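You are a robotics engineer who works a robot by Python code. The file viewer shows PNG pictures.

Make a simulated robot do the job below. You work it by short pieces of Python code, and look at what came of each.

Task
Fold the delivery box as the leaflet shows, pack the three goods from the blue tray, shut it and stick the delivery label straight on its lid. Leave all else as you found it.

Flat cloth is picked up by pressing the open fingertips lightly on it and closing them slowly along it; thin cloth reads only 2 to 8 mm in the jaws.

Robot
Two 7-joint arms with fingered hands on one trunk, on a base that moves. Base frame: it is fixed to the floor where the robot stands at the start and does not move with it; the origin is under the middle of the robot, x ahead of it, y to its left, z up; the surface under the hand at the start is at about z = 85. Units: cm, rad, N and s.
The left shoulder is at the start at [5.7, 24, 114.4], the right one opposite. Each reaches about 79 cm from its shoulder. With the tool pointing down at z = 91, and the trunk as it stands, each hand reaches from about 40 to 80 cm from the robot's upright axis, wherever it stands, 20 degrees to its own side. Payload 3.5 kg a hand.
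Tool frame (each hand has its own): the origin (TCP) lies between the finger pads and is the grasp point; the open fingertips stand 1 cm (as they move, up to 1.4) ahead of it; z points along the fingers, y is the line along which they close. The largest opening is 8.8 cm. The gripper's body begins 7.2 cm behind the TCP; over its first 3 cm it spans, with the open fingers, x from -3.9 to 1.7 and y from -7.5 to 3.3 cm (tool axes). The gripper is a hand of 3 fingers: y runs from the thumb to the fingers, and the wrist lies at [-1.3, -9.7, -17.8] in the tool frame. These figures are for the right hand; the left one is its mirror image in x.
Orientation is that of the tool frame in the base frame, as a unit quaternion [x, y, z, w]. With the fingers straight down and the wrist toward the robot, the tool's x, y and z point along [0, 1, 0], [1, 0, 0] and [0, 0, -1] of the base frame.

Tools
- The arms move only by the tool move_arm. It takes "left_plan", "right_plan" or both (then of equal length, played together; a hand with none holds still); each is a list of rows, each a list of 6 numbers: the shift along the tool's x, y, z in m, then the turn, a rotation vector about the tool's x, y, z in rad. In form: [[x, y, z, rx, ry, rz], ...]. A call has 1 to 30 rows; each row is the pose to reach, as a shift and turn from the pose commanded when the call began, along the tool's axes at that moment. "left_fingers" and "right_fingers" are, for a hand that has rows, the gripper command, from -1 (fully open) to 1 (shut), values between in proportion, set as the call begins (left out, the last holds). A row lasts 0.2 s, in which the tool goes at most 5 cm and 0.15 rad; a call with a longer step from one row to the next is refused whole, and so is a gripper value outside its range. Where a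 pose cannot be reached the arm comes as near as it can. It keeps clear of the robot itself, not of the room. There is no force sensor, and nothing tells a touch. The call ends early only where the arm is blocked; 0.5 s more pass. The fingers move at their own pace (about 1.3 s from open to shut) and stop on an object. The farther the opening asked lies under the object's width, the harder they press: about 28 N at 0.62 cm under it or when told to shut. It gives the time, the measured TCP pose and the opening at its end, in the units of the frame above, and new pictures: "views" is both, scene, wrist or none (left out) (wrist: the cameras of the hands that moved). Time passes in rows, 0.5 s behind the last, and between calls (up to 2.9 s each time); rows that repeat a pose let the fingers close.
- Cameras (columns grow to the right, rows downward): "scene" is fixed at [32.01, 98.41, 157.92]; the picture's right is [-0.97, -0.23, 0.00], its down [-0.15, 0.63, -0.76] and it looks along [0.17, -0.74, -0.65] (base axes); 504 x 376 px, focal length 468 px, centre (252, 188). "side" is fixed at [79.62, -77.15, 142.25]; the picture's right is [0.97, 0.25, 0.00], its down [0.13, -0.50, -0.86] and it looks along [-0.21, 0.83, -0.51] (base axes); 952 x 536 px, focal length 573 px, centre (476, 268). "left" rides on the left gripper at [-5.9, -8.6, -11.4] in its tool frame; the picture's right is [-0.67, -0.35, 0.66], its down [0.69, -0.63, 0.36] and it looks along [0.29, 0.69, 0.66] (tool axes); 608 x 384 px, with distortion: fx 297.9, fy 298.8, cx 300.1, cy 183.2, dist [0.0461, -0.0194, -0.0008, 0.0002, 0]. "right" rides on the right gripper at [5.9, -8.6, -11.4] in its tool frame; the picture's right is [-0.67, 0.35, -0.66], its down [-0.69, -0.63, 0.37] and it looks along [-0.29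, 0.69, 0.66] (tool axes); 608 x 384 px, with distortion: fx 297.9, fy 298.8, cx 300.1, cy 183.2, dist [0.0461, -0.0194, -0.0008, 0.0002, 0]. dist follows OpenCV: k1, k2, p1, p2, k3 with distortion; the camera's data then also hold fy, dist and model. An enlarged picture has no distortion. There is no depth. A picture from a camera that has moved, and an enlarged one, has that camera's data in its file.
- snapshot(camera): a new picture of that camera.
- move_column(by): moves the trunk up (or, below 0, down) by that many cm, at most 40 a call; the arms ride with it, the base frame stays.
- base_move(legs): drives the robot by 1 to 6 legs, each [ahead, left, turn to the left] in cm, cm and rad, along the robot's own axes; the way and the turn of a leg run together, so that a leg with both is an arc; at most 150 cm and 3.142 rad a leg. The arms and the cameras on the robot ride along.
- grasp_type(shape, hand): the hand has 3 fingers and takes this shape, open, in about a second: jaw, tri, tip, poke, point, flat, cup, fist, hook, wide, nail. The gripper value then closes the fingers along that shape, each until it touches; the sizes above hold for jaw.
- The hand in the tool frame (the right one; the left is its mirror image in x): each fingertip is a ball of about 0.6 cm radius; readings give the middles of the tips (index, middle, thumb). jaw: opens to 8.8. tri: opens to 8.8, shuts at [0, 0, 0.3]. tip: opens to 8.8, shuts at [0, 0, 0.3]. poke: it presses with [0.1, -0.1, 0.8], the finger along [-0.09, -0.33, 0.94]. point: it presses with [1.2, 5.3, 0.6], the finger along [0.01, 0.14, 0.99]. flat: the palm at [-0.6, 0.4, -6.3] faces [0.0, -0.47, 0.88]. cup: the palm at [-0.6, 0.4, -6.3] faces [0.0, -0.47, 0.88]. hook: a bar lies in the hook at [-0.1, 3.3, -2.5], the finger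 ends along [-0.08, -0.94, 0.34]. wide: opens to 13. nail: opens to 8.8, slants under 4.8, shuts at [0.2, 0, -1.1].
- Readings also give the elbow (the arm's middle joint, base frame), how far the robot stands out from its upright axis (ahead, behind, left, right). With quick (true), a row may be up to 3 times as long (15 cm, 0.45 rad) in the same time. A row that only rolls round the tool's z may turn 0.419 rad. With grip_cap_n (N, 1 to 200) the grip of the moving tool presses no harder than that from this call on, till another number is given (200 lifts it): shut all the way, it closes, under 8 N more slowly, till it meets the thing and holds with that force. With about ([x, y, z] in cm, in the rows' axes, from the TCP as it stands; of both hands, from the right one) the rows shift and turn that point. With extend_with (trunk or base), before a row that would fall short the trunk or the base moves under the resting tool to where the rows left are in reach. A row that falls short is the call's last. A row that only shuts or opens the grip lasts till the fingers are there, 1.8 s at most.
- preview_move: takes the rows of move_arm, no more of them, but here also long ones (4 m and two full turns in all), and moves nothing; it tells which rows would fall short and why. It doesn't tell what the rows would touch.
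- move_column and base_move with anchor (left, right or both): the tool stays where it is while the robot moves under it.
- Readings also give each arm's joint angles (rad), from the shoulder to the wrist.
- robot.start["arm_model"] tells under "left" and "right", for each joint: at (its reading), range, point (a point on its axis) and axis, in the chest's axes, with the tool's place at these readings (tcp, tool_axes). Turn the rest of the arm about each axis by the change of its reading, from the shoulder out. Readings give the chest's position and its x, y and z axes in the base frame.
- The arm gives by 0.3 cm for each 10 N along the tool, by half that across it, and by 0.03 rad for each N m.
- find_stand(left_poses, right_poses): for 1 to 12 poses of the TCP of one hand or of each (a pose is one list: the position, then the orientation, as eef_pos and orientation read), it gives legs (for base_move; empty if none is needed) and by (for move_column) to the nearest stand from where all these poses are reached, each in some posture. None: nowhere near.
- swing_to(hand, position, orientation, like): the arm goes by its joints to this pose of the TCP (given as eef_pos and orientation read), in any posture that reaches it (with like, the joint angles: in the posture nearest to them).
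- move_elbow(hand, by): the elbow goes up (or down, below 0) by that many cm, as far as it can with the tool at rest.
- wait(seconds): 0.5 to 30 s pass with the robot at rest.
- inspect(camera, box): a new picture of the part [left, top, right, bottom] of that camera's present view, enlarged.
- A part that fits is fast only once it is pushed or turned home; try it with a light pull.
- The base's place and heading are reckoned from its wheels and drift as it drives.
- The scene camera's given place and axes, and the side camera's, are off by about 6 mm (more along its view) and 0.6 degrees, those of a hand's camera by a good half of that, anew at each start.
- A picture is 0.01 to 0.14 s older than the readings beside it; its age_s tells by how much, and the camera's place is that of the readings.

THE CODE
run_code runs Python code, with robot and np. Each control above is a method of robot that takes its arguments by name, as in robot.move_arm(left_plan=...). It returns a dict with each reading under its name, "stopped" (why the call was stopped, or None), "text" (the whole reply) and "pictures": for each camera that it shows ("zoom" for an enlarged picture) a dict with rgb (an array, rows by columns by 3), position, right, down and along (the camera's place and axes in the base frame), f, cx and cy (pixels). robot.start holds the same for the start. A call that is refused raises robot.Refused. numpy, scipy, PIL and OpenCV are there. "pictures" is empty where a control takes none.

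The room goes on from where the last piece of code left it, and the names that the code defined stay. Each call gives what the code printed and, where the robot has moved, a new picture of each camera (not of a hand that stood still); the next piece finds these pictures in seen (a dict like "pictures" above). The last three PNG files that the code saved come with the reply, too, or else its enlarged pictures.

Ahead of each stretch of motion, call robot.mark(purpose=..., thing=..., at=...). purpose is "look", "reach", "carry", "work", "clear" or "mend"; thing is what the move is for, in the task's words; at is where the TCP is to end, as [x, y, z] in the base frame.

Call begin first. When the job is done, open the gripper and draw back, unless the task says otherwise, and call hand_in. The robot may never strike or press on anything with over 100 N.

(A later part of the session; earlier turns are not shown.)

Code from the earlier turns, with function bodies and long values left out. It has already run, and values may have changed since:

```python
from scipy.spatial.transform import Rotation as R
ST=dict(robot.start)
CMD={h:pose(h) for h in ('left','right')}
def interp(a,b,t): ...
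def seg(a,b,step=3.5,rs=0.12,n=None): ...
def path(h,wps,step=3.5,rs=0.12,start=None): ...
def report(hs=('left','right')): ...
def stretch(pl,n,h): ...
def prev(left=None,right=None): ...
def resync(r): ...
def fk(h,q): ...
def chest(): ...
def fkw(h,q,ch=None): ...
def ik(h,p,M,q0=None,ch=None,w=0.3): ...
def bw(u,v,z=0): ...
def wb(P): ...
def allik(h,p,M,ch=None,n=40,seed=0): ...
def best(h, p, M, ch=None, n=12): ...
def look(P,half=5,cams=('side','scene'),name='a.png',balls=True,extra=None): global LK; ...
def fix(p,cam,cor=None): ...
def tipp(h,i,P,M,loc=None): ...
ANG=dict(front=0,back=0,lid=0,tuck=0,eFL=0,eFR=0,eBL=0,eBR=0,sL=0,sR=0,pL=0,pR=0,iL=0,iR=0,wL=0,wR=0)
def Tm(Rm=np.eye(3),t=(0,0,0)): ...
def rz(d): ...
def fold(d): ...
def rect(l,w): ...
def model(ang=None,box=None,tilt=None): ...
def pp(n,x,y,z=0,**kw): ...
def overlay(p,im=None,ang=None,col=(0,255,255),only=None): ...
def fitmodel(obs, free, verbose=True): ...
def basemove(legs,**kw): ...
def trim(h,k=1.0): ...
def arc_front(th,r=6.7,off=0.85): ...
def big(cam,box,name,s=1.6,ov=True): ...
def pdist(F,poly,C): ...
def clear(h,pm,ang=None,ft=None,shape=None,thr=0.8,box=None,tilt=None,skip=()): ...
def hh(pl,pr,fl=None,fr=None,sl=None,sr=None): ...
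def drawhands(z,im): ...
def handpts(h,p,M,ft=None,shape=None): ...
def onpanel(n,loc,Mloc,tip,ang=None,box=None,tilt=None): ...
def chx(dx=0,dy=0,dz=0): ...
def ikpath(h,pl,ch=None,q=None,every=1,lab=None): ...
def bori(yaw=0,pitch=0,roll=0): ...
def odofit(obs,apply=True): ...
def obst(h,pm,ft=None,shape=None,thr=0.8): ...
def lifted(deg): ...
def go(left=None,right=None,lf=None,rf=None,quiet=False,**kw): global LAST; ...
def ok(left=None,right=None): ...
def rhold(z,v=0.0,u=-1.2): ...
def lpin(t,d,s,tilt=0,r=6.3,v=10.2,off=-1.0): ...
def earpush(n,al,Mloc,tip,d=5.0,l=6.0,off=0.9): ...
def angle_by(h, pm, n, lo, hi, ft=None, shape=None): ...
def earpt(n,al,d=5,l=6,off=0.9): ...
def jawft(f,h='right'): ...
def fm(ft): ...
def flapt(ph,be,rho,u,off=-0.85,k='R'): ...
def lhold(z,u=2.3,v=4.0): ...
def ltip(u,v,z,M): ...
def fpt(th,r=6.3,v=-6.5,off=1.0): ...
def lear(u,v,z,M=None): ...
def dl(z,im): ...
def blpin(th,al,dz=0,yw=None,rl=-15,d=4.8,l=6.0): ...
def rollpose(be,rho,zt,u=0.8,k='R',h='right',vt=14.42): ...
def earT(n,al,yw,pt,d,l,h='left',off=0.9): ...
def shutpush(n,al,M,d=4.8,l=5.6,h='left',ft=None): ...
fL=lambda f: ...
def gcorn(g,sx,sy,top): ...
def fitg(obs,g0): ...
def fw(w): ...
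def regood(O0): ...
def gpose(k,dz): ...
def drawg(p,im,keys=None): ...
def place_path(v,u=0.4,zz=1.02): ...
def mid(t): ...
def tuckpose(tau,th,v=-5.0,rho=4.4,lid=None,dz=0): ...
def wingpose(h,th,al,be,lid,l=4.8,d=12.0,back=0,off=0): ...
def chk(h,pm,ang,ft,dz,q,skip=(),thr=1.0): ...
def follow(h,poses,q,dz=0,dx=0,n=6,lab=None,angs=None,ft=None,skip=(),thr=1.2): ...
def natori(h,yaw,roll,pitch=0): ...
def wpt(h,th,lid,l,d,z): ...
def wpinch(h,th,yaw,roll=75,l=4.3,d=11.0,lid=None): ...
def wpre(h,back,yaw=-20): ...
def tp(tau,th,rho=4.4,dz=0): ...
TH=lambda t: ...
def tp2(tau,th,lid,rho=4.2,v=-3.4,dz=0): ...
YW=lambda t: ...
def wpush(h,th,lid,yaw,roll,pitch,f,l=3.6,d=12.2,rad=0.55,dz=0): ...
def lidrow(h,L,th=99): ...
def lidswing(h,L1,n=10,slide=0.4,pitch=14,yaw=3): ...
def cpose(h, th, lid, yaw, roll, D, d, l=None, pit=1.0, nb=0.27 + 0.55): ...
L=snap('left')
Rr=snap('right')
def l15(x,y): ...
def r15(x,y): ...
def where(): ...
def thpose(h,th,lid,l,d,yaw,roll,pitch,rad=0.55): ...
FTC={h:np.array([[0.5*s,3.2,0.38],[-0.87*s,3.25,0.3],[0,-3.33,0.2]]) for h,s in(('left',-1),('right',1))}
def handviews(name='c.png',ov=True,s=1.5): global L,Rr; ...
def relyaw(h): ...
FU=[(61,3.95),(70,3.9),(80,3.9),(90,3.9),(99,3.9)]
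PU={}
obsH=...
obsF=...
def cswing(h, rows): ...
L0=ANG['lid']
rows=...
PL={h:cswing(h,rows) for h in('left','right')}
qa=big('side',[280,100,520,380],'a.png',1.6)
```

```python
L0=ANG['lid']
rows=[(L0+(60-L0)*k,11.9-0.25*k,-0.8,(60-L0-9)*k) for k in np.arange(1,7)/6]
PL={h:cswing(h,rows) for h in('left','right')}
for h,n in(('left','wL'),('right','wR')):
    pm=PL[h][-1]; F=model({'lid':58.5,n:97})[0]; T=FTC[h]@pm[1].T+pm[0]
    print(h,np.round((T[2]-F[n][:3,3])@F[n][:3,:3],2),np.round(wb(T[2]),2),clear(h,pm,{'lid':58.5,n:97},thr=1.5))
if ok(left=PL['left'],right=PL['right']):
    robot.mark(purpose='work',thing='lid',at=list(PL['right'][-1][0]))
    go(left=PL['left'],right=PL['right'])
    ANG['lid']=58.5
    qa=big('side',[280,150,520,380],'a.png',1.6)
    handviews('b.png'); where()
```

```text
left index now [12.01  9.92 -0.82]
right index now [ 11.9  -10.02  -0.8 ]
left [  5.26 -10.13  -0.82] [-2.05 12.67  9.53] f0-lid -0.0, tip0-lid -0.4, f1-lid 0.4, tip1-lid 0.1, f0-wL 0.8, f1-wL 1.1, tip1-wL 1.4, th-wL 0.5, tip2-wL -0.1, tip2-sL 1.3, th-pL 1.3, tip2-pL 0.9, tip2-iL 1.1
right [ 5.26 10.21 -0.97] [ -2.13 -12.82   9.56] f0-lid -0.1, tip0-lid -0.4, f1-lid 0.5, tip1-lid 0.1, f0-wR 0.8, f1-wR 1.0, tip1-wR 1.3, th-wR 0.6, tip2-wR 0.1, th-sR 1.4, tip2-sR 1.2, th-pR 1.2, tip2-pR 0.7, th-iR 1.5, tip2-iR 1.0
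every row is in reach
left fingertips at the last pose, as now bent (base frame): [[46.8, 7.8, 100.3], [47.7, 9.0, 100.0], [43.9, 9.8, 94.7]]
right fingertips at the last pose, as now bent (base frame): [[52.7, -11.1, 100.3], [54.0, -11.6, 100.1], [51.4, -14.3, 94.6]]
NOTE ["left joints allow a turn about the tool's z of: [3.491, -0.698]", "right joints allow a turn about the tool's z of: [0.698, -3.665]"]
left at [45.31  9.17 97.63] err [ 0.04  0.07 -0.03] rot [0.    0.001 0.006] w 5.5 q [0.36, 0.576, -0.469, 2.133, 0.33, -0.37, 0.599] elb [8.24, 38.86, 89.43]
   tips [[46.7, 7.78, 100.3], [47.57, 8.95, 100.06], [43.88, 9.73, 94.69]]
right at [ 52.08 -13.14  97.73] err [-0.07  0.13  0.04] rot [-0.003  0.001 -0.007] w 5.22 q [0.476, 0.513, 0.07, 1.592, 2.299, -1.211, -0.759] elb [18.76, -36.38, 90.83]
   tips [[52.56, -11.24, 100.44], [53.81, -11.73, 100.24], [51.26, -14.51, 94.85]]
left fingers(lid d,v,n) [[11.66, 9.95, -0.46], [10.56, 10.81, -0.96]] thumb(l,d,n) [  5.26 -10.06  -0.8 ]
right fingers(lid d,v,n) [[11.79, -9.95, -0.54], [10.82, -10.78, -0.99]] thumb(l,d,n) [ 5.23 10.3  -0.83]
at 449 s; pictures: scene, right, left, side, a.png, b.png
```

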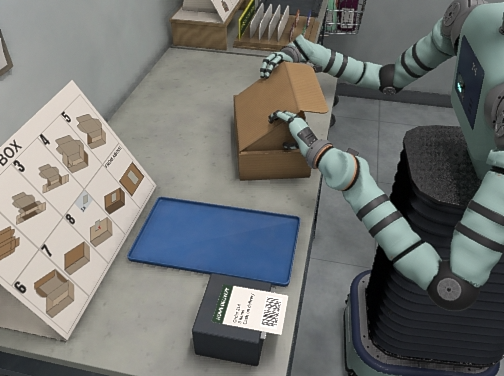

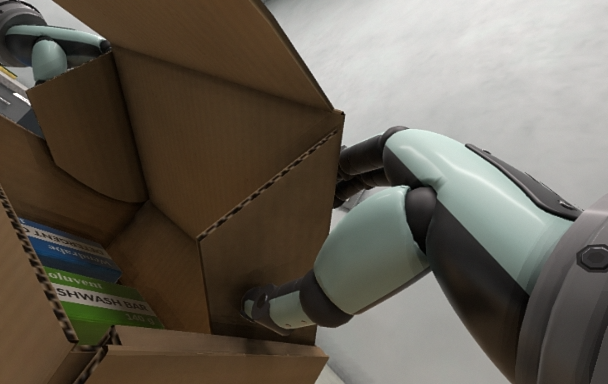

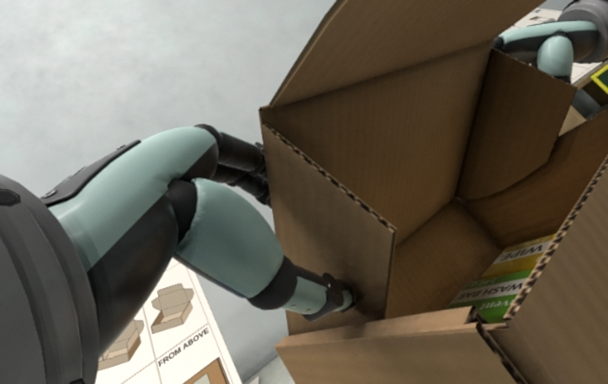

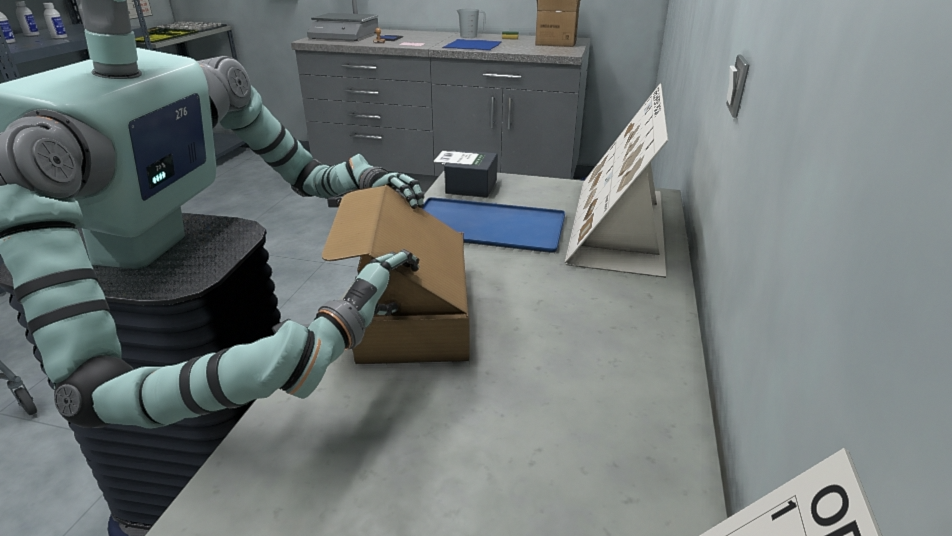

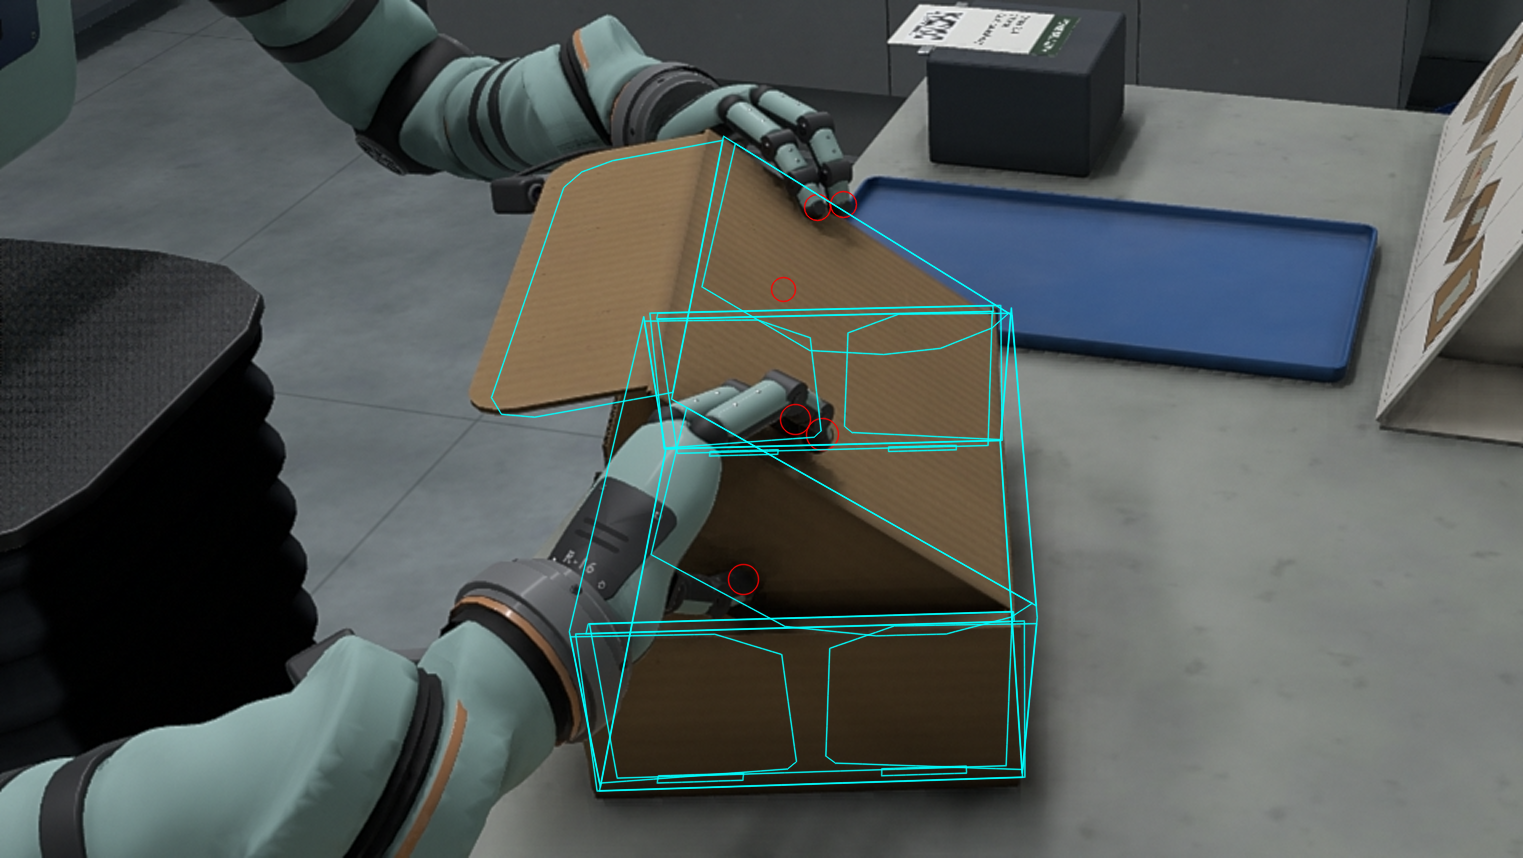

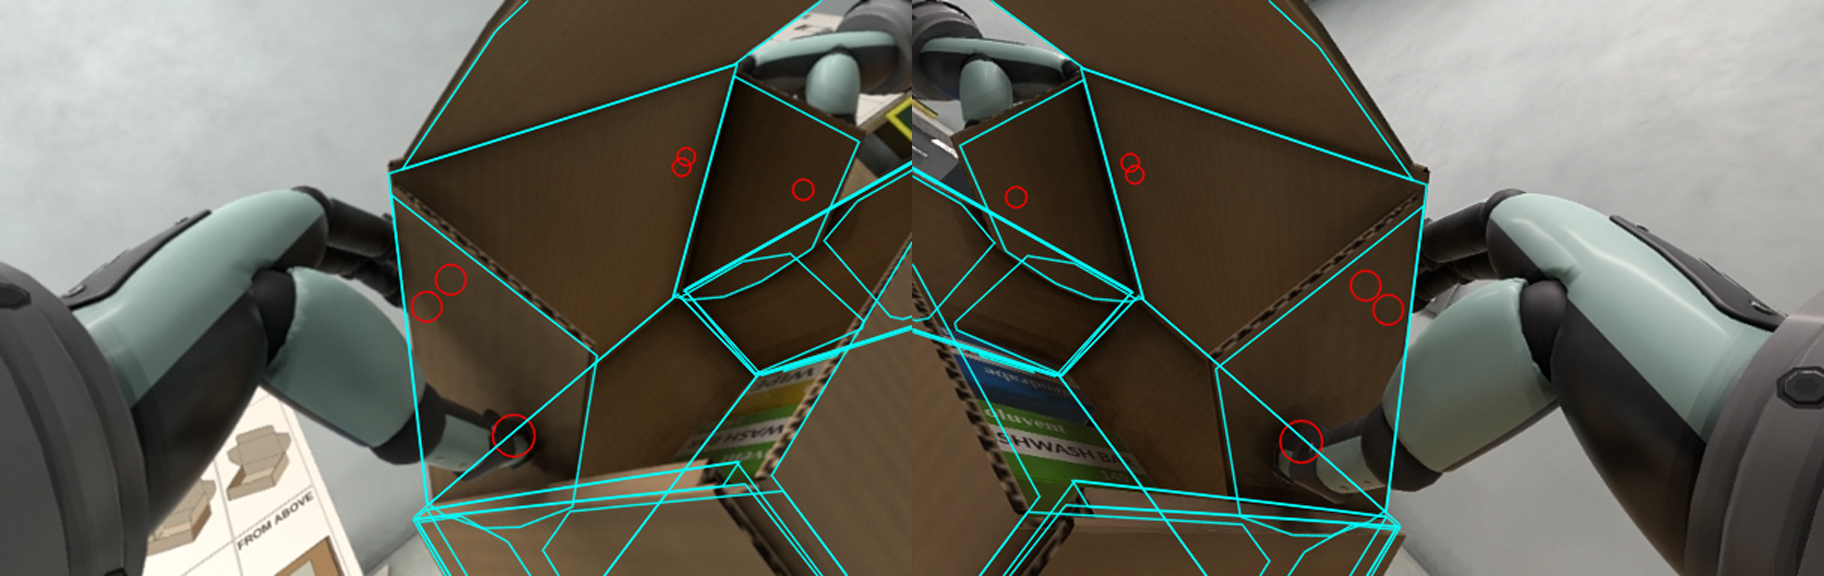

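```python
obsF=[(qa,(596,797),'base',(-8.75,-13.8,-0.25)),(qa,(1020,786),'base',(8.75,-13.8,-0.25)),(qa,(647,389),'lid',(16.75,-12.4,-0.13)),(qa,(709,131),'lid',(16.75,12.4,-0.2)),(qa,(478,407),'tuck',(6.7,-11.3,-0.13)),(qa,(1018,609),'lid',(0.1,-12.6,-0.13))]
obsH=[(L,l15(390,163),'lid',(16.75,12.5,-0.13)),(L,l15(592,346),'wL',(7,-13.6,-0.13)),(L,l15(862,135),'wR',(7,13.6)),(L,l15(682,296),'lid',(0.1,-12.5)),
(Rr,r15(1425,169),'lid',(16.75,-12.5,-0.13)),(Rr,r15(1212,358),'wR',(7,13.6,-0.13)),(Rr,r15(953,137),'wL',(7,-13.6)),(Rr,r15(1134,301),'lid',(0.1,12.5))]
fitmodel(obsH+obsF,['xy','yaw','back','lid','tuck','wL','wR']); where()
qb=big('side',[400,280,500,380],'a.png',1.2,ov=False)
qg=big('scene',[215,50,345,195],'b.png',2.4)
```

```text
BOX [array([49.5  , -1.816, 85.2  ]), np.float64(0.2977763644443971)] tilt [0 0] {'back': 89.4, 'lid': 54.1, 'tuck': 45.3, 'wL': 95.7, 'wR': 99.3} res [-0.06 -0.13  0.22  0.07  0.32 -0.18 -0.14 -0.23  0.09 -0.04 -0.26 -0.14 -0.16 -0.08  0.37 -0.37 -0.09  0.12  0.09  0.05  0.4   0.13  0.31  0.02  0.22 -0.07
  0.07 -0.16]
left fingers(lid d,v,n) [[11.19, 10.0, -0.68], [10.1, 10.86, -1.18]] thumb(l,d,n) [ 5.06 -9.56 -0.69]
right fingers(lid d,v,n) [[11.26, -9.91, -0.8], [10.29, -10.74, -1.26]] thumb(l,d,n) [ 4.91  9.7  -0.96]
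at 449 s; pictures: a.png, b.png
```

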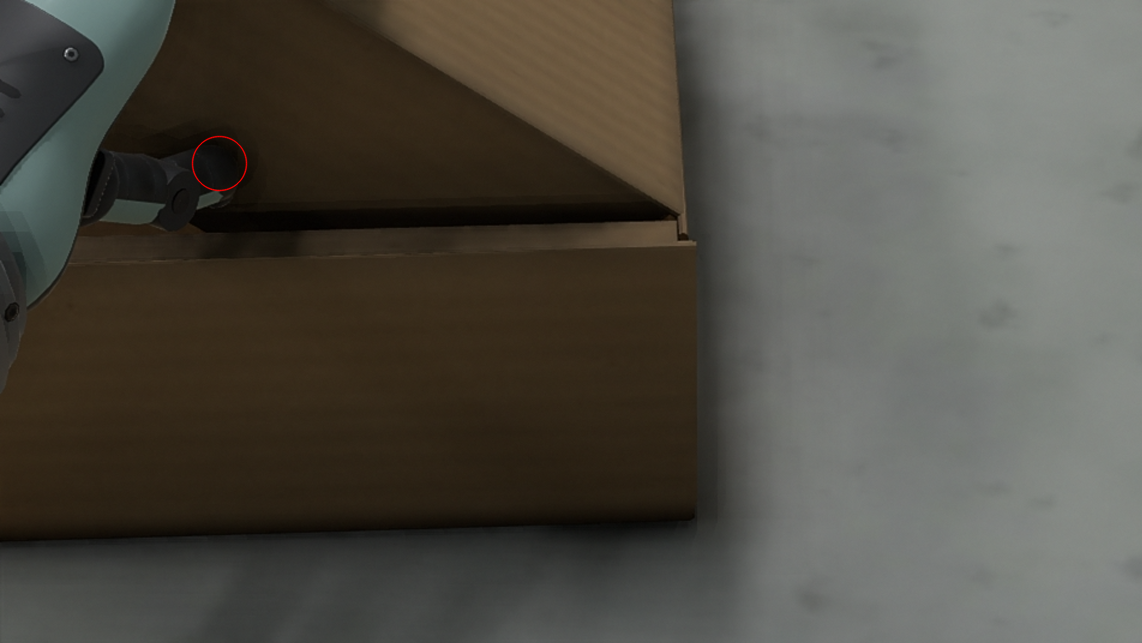

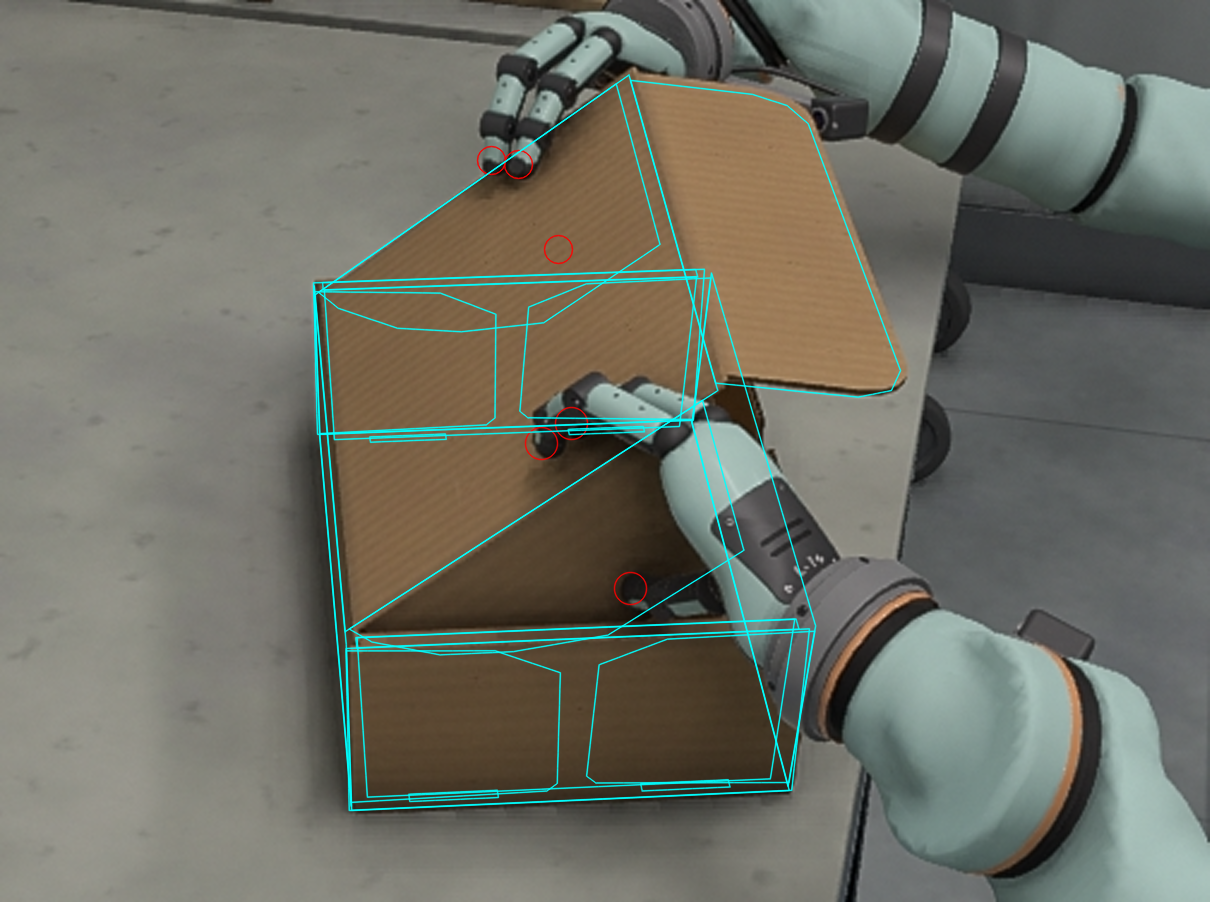

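```python
FT_=-0.5
FTK=np.array([[0.48,3.85,0.35],[-0.87,3.9,0.3],[0,-3.92,0.3]])
from scipy.optimize import brentq
def tuckC(phi,tau,rho=4.3,v=0.0,gap=0.0,tg=0.0,pitch=None,rad=0.55,yaw=0):
    lid=phi+90-ANG['back']; F=model({'lid':lid,'tuck':tau})[0]
    P=(F['tuck']@np.array([rho,v,-0.27-rad-tg,1]))[:3]
    def mk(pt):
        M=bori(yaw,pt); return (P-M@FTK[2],M)
    def g(pt):
        p,M=mk(pt); T=FTK[:2]@M.T+p; return ((T-F['lid'][:3,3])@F['lid'][:3,2]).max()+0.27+0.58+gap
    pt=brentq(g,-30,70) if pitch is None else pitch
    pm=mk(pt); T=FTK@pm[1].T+pm[0]
    return pm,pt,((T[0]-F['lid'][:3,3])@F['lid'][:3,:3])
print(np.round(model()[0]['tuck'][:3,1],2))
q=None
for phi,tau in((53.5,45),(54,60),(55,75),(57,90),(59,104),(63,104),(67,104),(71,103),(74,102)):
    pm,pt,fl=tuckC(phi,tau); lid=phi+90-ANG['back']; q,e=ik('right',pm[0],pm[1],q); J=fkw('right',q)[2]
    print(phi,tau,'pitch %.0f'%pt,np.round(wb(pm[0]),1),'fd',np.round(fl[0],1),'tip',np.round(wb(pp('tuck',7.35,0,-0.27,ang={'lid':lid,'tuck':tau})),2),'wd %.0f'%np.linalg.norm(J[5]-J[1]),clear('right',pm,{'lid':lid,'tuck':tau},FTK,thr=1.0))
# left stop
def stoppose(du=0.0,z=5.6,v=3.5,pitch=0):
    M=natori('left',87,0,pitch); ft=jawft(-1,'left'); P=bw(8.65+0.27+0.62+du,v-4.95,z)
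    return (P-M@ft[0],M)
for pitch in(0,-8):
    sp=stoppose(pitch=pitch); q,e=ik('left',sp[0],sp[1]); J=fkw('left',q)[2]
    print(np.round(wb(sp[0]),2),np.round(wb(jawft(-1,'left')@sp[1].T+sp[0]),2).tolist(),'wd %.1f e%.2f'%(np.linalg.norm(J[5]-J[1]),e),clear('left',sp,None,jawft(-1,'left'),thr=3),hh(sp,tuckC(59,104)[0],jawft(-1,'left'),FTK))
```

```text
[-0.29  0.96  0.  ]
53.5 45 pitch -11 [-5.2  0.  17.6] fd 13.3 tip [-12.04  -0.    17.04] wd 38 f0-lid 0.9, tip0-lid -0.0, f1-lid 0.9, tip1-lid 0.1, th-tuck 0.8, tip2-tuck -0.0
54 60 pitch -3 [-5.1 -0.  16.8] fd 13.0 tip [-11.64  -0.    15.  ] wd 35 f0-lid 0.8, tip0-lid -0.0, f1-lid 0.9, tip1-lid 0.1, th-tuck 0.7, tip2-tuck -0.0
55 75 pitch 3 [-4.9  0.  15.9] fd 12.5 tip [-10.79   0.    12.99] wd 33 f0-lid 0.8, tip0-lid -0.0, f1-lid 0.9, tip1-lid 0.1, th-tuck 0.6, tip2-tuck -0.0
57 90 pitch 9 [-4.5 -0.  14.8] fd 11.8 tip [-9.54 -0.   11.01] wd 32 f0-lid 0.8, tip0-lid 0.0, f1-lid 0.8, tip1-lid 0.1, th-tuck 0.5, tip2-tuck -0.0
59 104 pitch 12 [-3.9  0.  13.7] fd 10.8 tip [-8.03  0.    9.58] wd 32 f0-lid 0.8, tip0-lid -0.0, f1-lid 0.8, tip1-lid 0.1, th-tuck 0.3, tip2-tuck -0.0
63 104 pitch 16 [-4.3  0.  12.8] fd 10.8 tip [-8.11  0.    8.4 ] wd 31 f0-lid 0.8, tip0-lid 0.0, f1-lid 0.8, tip1-lid 0.1, th-tuck 0.3, tip2-tuck -0.0
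67 104 pitch 20 [-4.6  0.  11.9] fd 10.8 tip [-8.1   0.    7.23] wd 30 f0-lid 0.8, tip0-lid 0.0, f1-lid 0.8, tip1-lid 0.1, th-tuck 0.3, tip2-tuck -0.0
71 103 pitch 24 [-4.9 -0.  11. ] fd 10.8 tip [-8.14  0.    6.07] wd 29 tip2-front 0.9, f0-lid 0.8, tip0-lid 0.0, f1-lid 0.8, tip1-lid 0.1, th-tuck 0.3, tip2-tuck -0.0
74 102 pitch 27 [-5.1 -0.  10.3] fd 10.9 tip [-8.15  0.    5.2 ] wd 29 th-front 0.7, tip2-front 0.1, f0-lid 0.8, tip0-lid -0.0, f1-lid 0.8, tip1-lid 0.1, th-tuck 0.3, tip2-tuck -0.0
[9.74 3.51 5.8 ] [[9.54, -1.45, 5.6], [10.82, -1.41, 5.52], [9.48, 8.45, 5.7]] wd 55.6 e0.03 f0-back -0.2, tip0-back -0.0, f1-back 1.2, tip1-back 1.3, th-back -0.4, tip2-back -0.1, palm-lid 2.7, cam-lid 2.5, f0-lid 0.1, tip0-lid 1.8, f1-lid 1.4, tip1-lid 2.6, th-lid -0.3, tip2-lid 1.7, cam-wL 2.7 palm/tip0 7.4
[9.77 3.51 5.77] [[9.54, -1.45, 5.6], [10.8, -1.41, 5.34], [9.5, 8.45, 5.71]] wd 57.7 e0.05 f0-back -0.0, tip0-back -0.0, f1-back 1.3, tip1-back 1.2, th-back -0.1, tip2-back -0.1, f0-lid 0.3, tip0-lid 1.8, f1-lid 1.7, tip1-lid 2.7, th-lid 0.0, tip2-lid 1.7 palm/tip0 8.4
at 449 s; pictures: none, as the robot has not moved
```

```python
FTK=FTC['right'].copy()
for phi,tau in((53.5,45),(55,75),(59,104),(67,104),(72,103)):
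    pm,pt,fl=tuckC(phi,tau,rho=4.2); lid=phi+90-ANG['back']
    print(phi,tau,'pitch %.0f'%pt,np.round(wb(pm[0]),1),'fd',np.round(fl[0],1),clear('right',pm,{'lid':lid,'tuck':tau},FTK,thr=1.0))
vv=bw(0,1,0)-bw(0,0,0); zz=np.array([0,0,1.])
a,_,_=tuckC(53.5,48,rho=4.2,gap=-0.05); s0=CMD['right']
pr=path('right',[(s0[0]-vv*1.0+zz*0.1,s0[1],1.0),(s0[0]-vv*4.2+zz*0.9,interp(s0,a,0.05)[1],3.3),(bw(-2.5,-18.5,18.5),interp(s0,a,0.35)[1],3.5),(bw(-4.5,-10,22),interp(s0,a,0.72)[1],4),(a[0]-vv*1.5+zz*2.6,interp(s0,a,0.97)[1],3.5),(a[0]+zz*0.9,a[1],2.5),(a[0],a[1],1.0)],rs=0.14)
l0=CMD['left']; pl=[(l0[0]+vv*1.0,l0[1])]
for pm in pr: print(np.round(wb(pm[0]),1),clear('right',pm,{'wR':89},FTK,thr=1.6),hh(pl[0],pm,FTC['left'],FTK))
print(ok(left=pl,right=pr))
```

```text
53.5 45 pitch -5 [-5.7  0.  18. ] fd 14.6 f0-lid 0.9, tip0-lid 0.0, f1-lid 1.0, tip1-lid 0.1, th-tuck 0.8, tip2-tuck -0.0
55 75 pitch 13 [-5.5  0.  16.4] fd 14.1 f0-lid 0.8, tip0-lid -0.0, f1-lid 0.9, tip1-lid 0.1, th-tuck 0.7, tip2-tuck -0.0
59 104 pitch 22 [-4.6  0.  14.2] fd 12.5 f0-lid 0.7, tip0-lid -0.0, f1-lid 0.8, tip1-lid 0.1, th-tuck 0.5, tip2-tuck -0.0
67 104 pitch 30 [-5.4  0.  12.3] fd 12.5 f0-lid 0.7, tip0-lid -0.0, f1-lid 0.8, tip1-lid 0.1, th-tuck 0.5, tip2-tuck -0.0
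72 103 pitch 35 [-5.8  0.  11. ] fd 12.6 tip2-front 0.7, f0-lid 0.7, tip0-lid -0.0, f1-lid 0.8, tip1-lid 0.1, th-tuck 0.5, tip2-tuck -0.0
[ -0.8 -12.2  12.5] f0-lid 0.2, tip0-lid -0.1, f1-lid 0.8, tip1-lid 0.4, f0-wR 1.1, tip0-wR 1.5, f1-wR 1.1, tip1-wR 1.1, th-wR 0.4, tip2-wR -0.1, th-sR 1.5, tip2-sR 1.1, th-pR 1.3, tip2-pR 0.9, tip2-iR 1.2 tip0/tip0 20.3
[ -0.8 -12.7  12.6] f0-lid 0.2, tip0-lid -0.1, f1-lid 0.8, tip1-lid 0.5, f0-wR 0.8, tip0-wR 1.1, f1-wR 1.1, tip1-wR 0.9, th-wR 0.9, tip2-wR 0.4, tip2-sR 1.2, th-pR 1.5, tip2-pR 0.9, tip2-iR 1.4 tip0/tip0 20.8
[ -0.8 -15.9  13.4] tip0-lid 1.4, tip0-wR 1.4 tip0/tip0 23.9
[ -1.4 -16.8  15.1]  tip0/tip0 24.9
[ -1.9 -17.6  16.8]  tip0/tip0 25.9
[ -2.5 -18.5  18.5]  tip0/tip0 27.0
[ -3.  -16.4  19.4]  tip0/tip0 25.1
[ -3.5 -14.2  20.2]  tip0/tip0 23.3
[ -4.  -12.1  21.1]  tip0/tip0 21.6
[ -4.5 -10.   22. ]  tip0/tip0 20.0
[-4.9 -7.2 21.5]  tip0/tip0 17.2
[-5.3 -4.3 20.9]  tip0/tip0 14.5
[-5.7 -1.5 20.4]  tip0/tip0 11.9
[-5.7 -0.  18.7] f0-lid 1.5, tip0-lid 0.7, tip1-lid 0.8, th-tuck 1.5, tip2-tuck 0.7 tip0/tip0 10.0
[-5.7 -0.  17.8] f0-lid 0.8, tip0-lid -0.1, f1-lid 0.9, tip1-lid 0.0, th-tuck 0.6, tip2-tuck -0.2 tip0/tip0 9.8
every row is in reach
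left fingertips at the last pose, as now bent (base frame): [[46.5, 8.8, 100.2], [47.4, 9.9, 100.0], [43.7, 10.7, 94.6]]
right fingertips at the last pose, as now bent (base frame): [[47.1, -1.9, 102.4], [47.4, -3.2, 102.4], [41.0, -4.2, 102.9]]
True
at 449 s; pictures: scene, side
```

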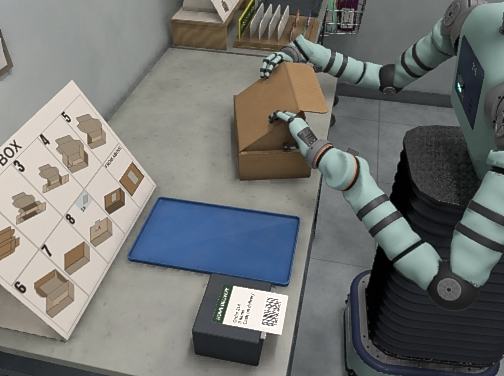

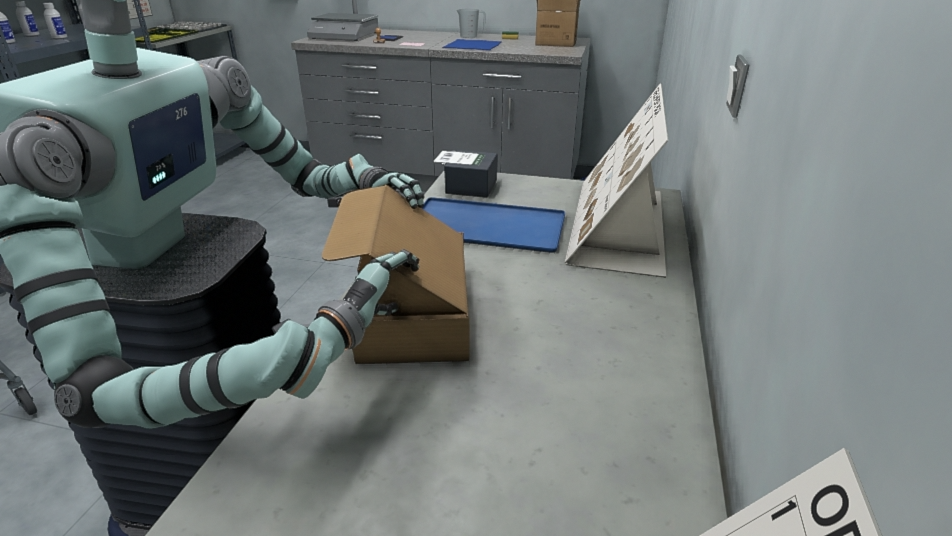

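```python
robot.mark(purpose='reach',thing='tuck flap of the lid',at=list(a[0]))
go(left=[(l0[0]+vv*0.5,l0[1])]+pl,right=pr)
ANG['wL']=ANG['wR']=89; ANG['tuck']=47
qa=big('side',[280,150,520,380],'a.png',1.6)
handviews('b.png')
```

```text
NOTE ["left joints allow a turn about the tool's z of: [4.363, -0.698]", "right joints allow a turn about the tool's z of: [1.571, -2.094]"]
left at [44.94 10.27 97.52] err [-0.04  0.21 -0.14] rot [-0.002  0.003  0.001] w 5.05 q [0.346, 0.606, -0.457, 2.142, 0.34, -0.351, 0.602] elb [7.39, 39.72, 90.13]
   tips [[46.39, 8.97, 100.1], [47.2, 10.05, 99.94], [43.45, 10.75, 94.59]]
right at [ 44.12  -3.36 102.95] err [ 0.05  0.12 -0.06] rot [ 0.    -0.003  0.   ] w 5.15 q [1.478, 0.89, -0.986, 2.082, 1.721, -1.932, 1.864] elb [33.92, -35.31, 115.79]
   tips [[47.02, -1.98, 102.4], [47.44, -3.25, 102.47], [40.97, -4.33, 102.98]]
at 453 s; pictures: scene, right, left, side, a.png, b.png
```

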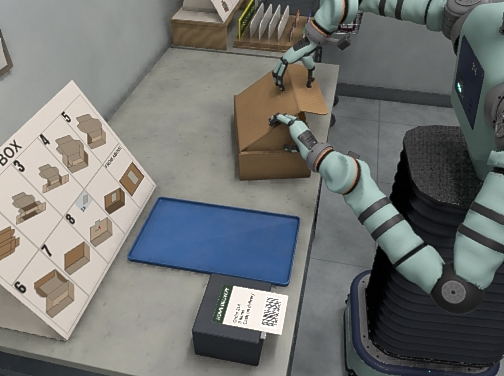

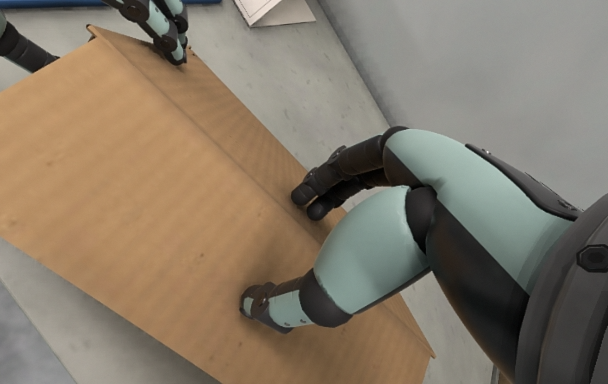

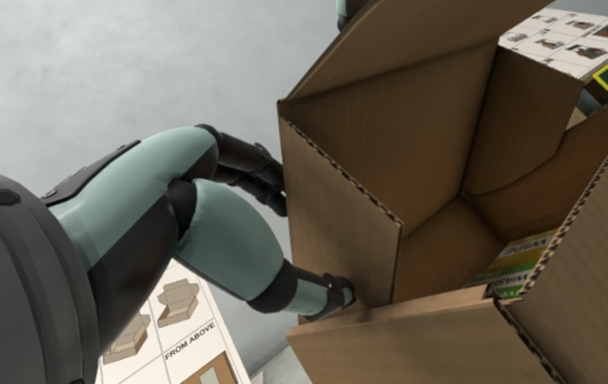

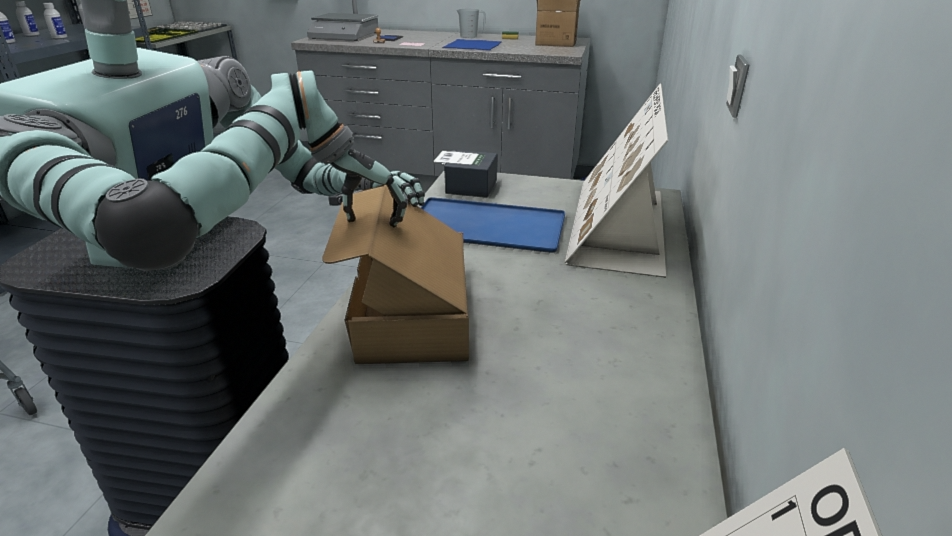

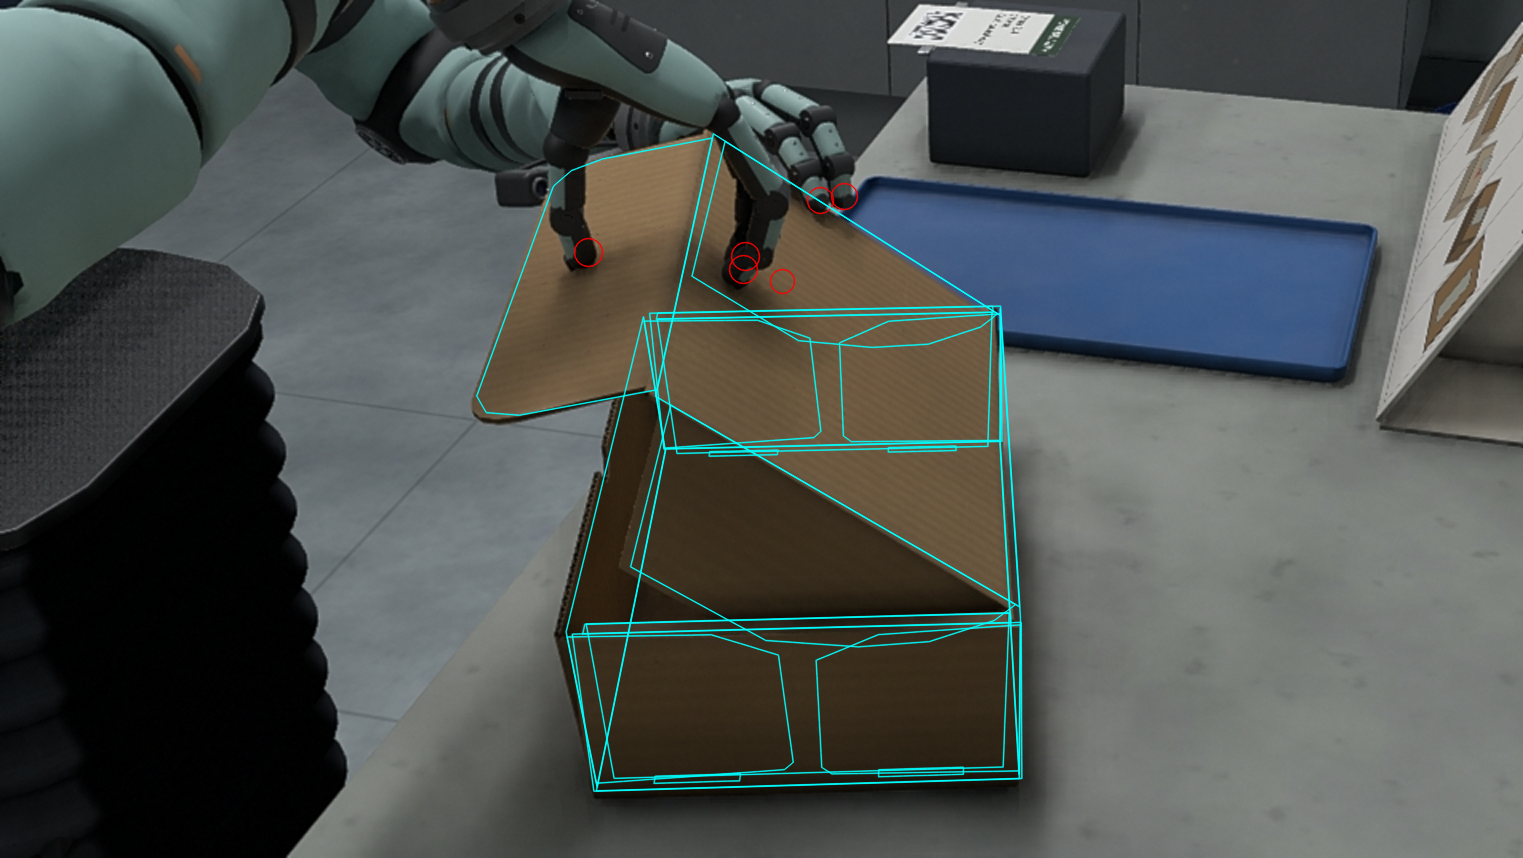

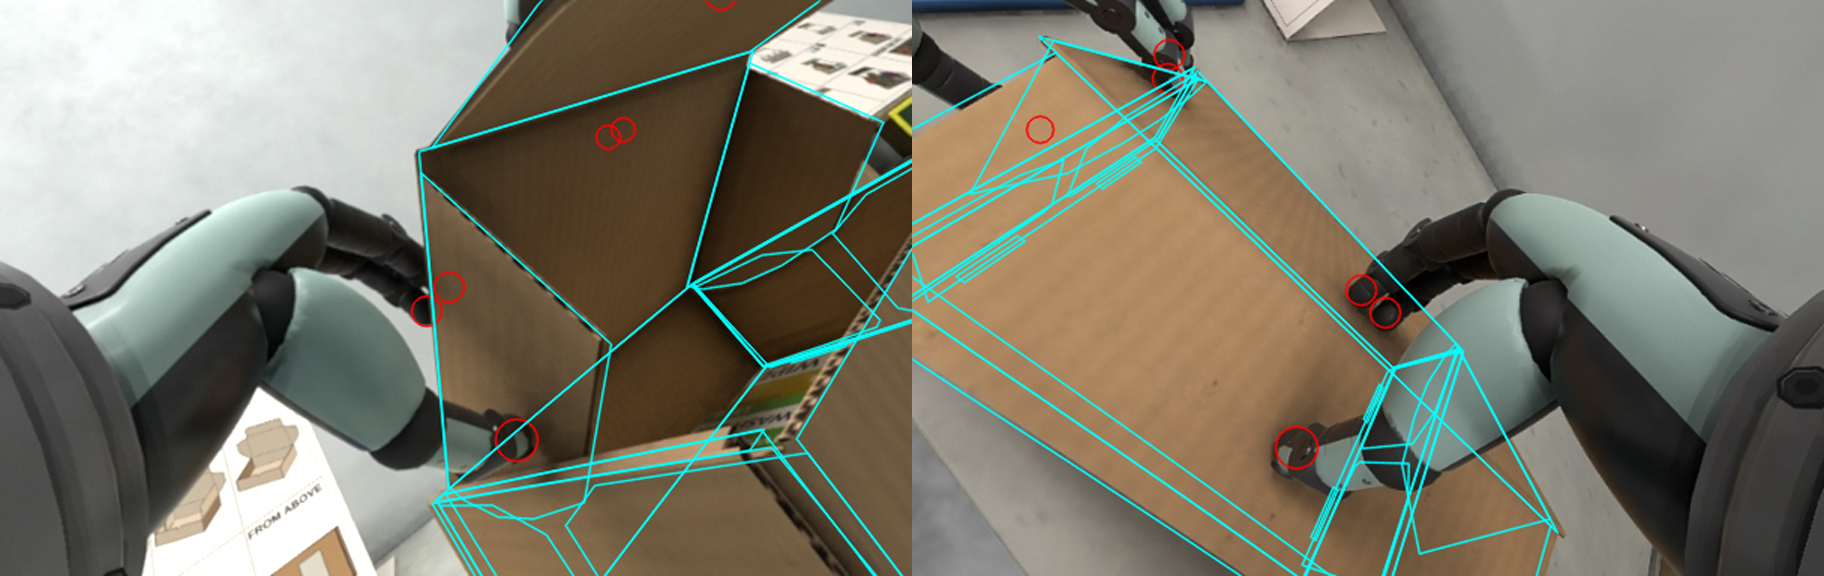

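```python
uu=bw(1,0,0)-bw(0,0,0)
a=stoppose(du=0.3); s0=CMD['left']
pl=path('left',[(s0[0]+vv*3.4+zz*0.9,interp(s0,a,0.04)[1],3.5),(bw(3,17.5,16),interp(s0,a,0.35)[1],3.5),(bw(8.5,11,15),interp(s0,a,0.75)[1],4),(a[0]+uu*0.9+vv*1+zz*5.5,interp(s0,a,0.98)[1],3.5),(a[0]+uu*0.7+zz*0.8,a[1],2.5),(a[0],a[1],1.0)],rs=0.14)
q=None
for pm in pl:
    q,e=ik('left',pm[0],pm[1],q); J=fkw('left',q)[2]
    print(np.round(wb(pm[0]),1),'wd %.0f'%np.linalg.norm(J[5]-J[1]),clear('left',pm,None,jawft(-1,'left'),thr=1.3),hh(pm,CMD['right'],jawft(-1,'left'),FTK))
print(ok(left=pl))
```

```text
[-0.8 14.4 12.9] wd 33  tip0/f0 10.7
[-0.8 16.1 13.4] wd 32  tip0/f0 12.2
[ 0.4 16.6 14.2] wd 33  tip0/f0 12.3
[ 1.7 17.  15.1] wd 34  tip0/f0 12.5
[ 3.  17.5 16. ] wd 35  tip0/f0 12.9
[ 4.4 15.9 15.8] wd 38  tip0/f0 11.8
[ 5.7 14.3 15.5] wd 41  f0/f0 10.9
[ 7.1 12.6 15.2] wd 44  f0/f0 10.3
[ 8.5 11.  15. ] wd 47  f0/f0 9.9
[ 9.3  8.8 13.8] wd 49  f0/f0 9.6
[10.1  6.7 12.5] wd 52  palm/f0 9.5
[10.9  4.5 11.3] wd 55  palm/f0 9.6
[10.8  4.   9. ] wd 56 tip2-back 1.2, tip2-lid 1.2 palm/f0 10.1
[10.7  3.5  6.6] wd 56 f0-back 0.8, tip0-back 1.0, th-back 0.7, tip2-back 0.9, f0-lid 0.9, th-lid 0.8 cam/f0 10.3
[10.4  3.5  6.2] wd 56 f0-back 0.4, tip0-back 0.6, th-back 0.3, tip2-back 0.6, f0-lid 0.5, th-lid 0.3 cam/f0 10.2
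[10.   3.5  5.8] wd 56 f0-back 0.1, tip0-back 0.3, th-back -0.1, tip2-back 0.2, f0-lid 0.3, th-lid 0.0 cam/f0 10.2
every row is in reach
left fingertips at the last pose, as now bent (base frame): [[58.8, 1.4, 90.6], [60.1, 1.9, 90.5], [56.9, 7.6, 90.7]]
True
at 453 s; pictures: scene, side
```

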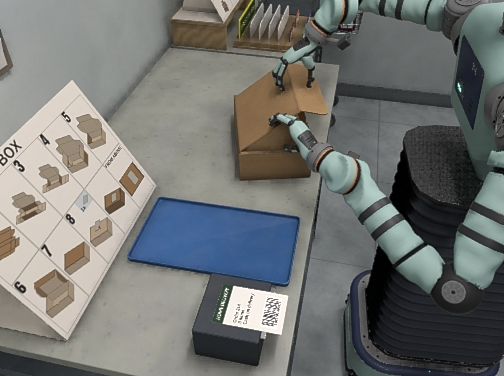

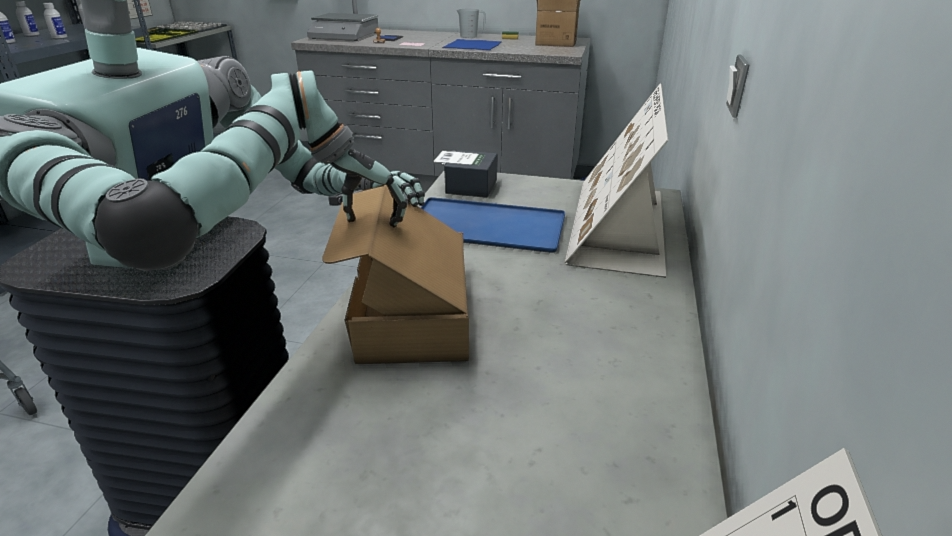

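```python
a=stoppose(du=0.25,v=2.4)
pl=path('left',[(s0[0]+vv*3.4+zz*0.9,interp(s0,a,0.04)[1],3.5),(bw(3,17.5,16),interp(s0,a,0.35)[1],3.5),(bw(8.5,10.5,14.5),interp(s0,a,0.75)[1],4),(a[0]+uu*0.9+vv*1+zz*5.2,interp(s0,a,0.98)[1],3.5),(a[0]+uu*0.6+zz*0.8,a[1],2.5),(a[0],a[1],1.0)],rs=0.14)
print(clear('left',a,None,FTC['left'],thr=1.0))
if ok(left=pl):
    robot.mark(purpose='reach',thing='back wall of the delivery box',at=list(a[0]))
    go(left=pl)
    qa=big('side',[310,170,520,380],'a.png',1.5,ov=False)
    handviews('b.png')
```

```text
f0-back -0.0, tip0-back 0.1, th-back -0.1, tip2-back 0.3, f0-lid 0.1, th-lid 0.0
every row is in reach
left fingertips at the last pose, as now bent (base frame): [[59.1, 0.3, 90.6], [60.4, 0.8, 90.5], [57.2, 6.6, 90.7]]
NOTE ["left joints allow a turn about the tool's z of: [0.175, -0.524]"]
left at [58.39  3.51 91.  ] err [0.05 0.09 0.  ] rot [-0.001  0.004 -0.   ] w 5.09 q [1.948, 0.3, -2.4, 0.829, 0.028, 0.84, 1.595] elb [31.34, 21.27, 121.13]
   tips [[59.0, 0.36, 90.66], [60.28, 0.8, 90.61], [57.12, 6.57, 90.74]]
at 457 s; pictures: scene, left, side, a.png, b.png
```

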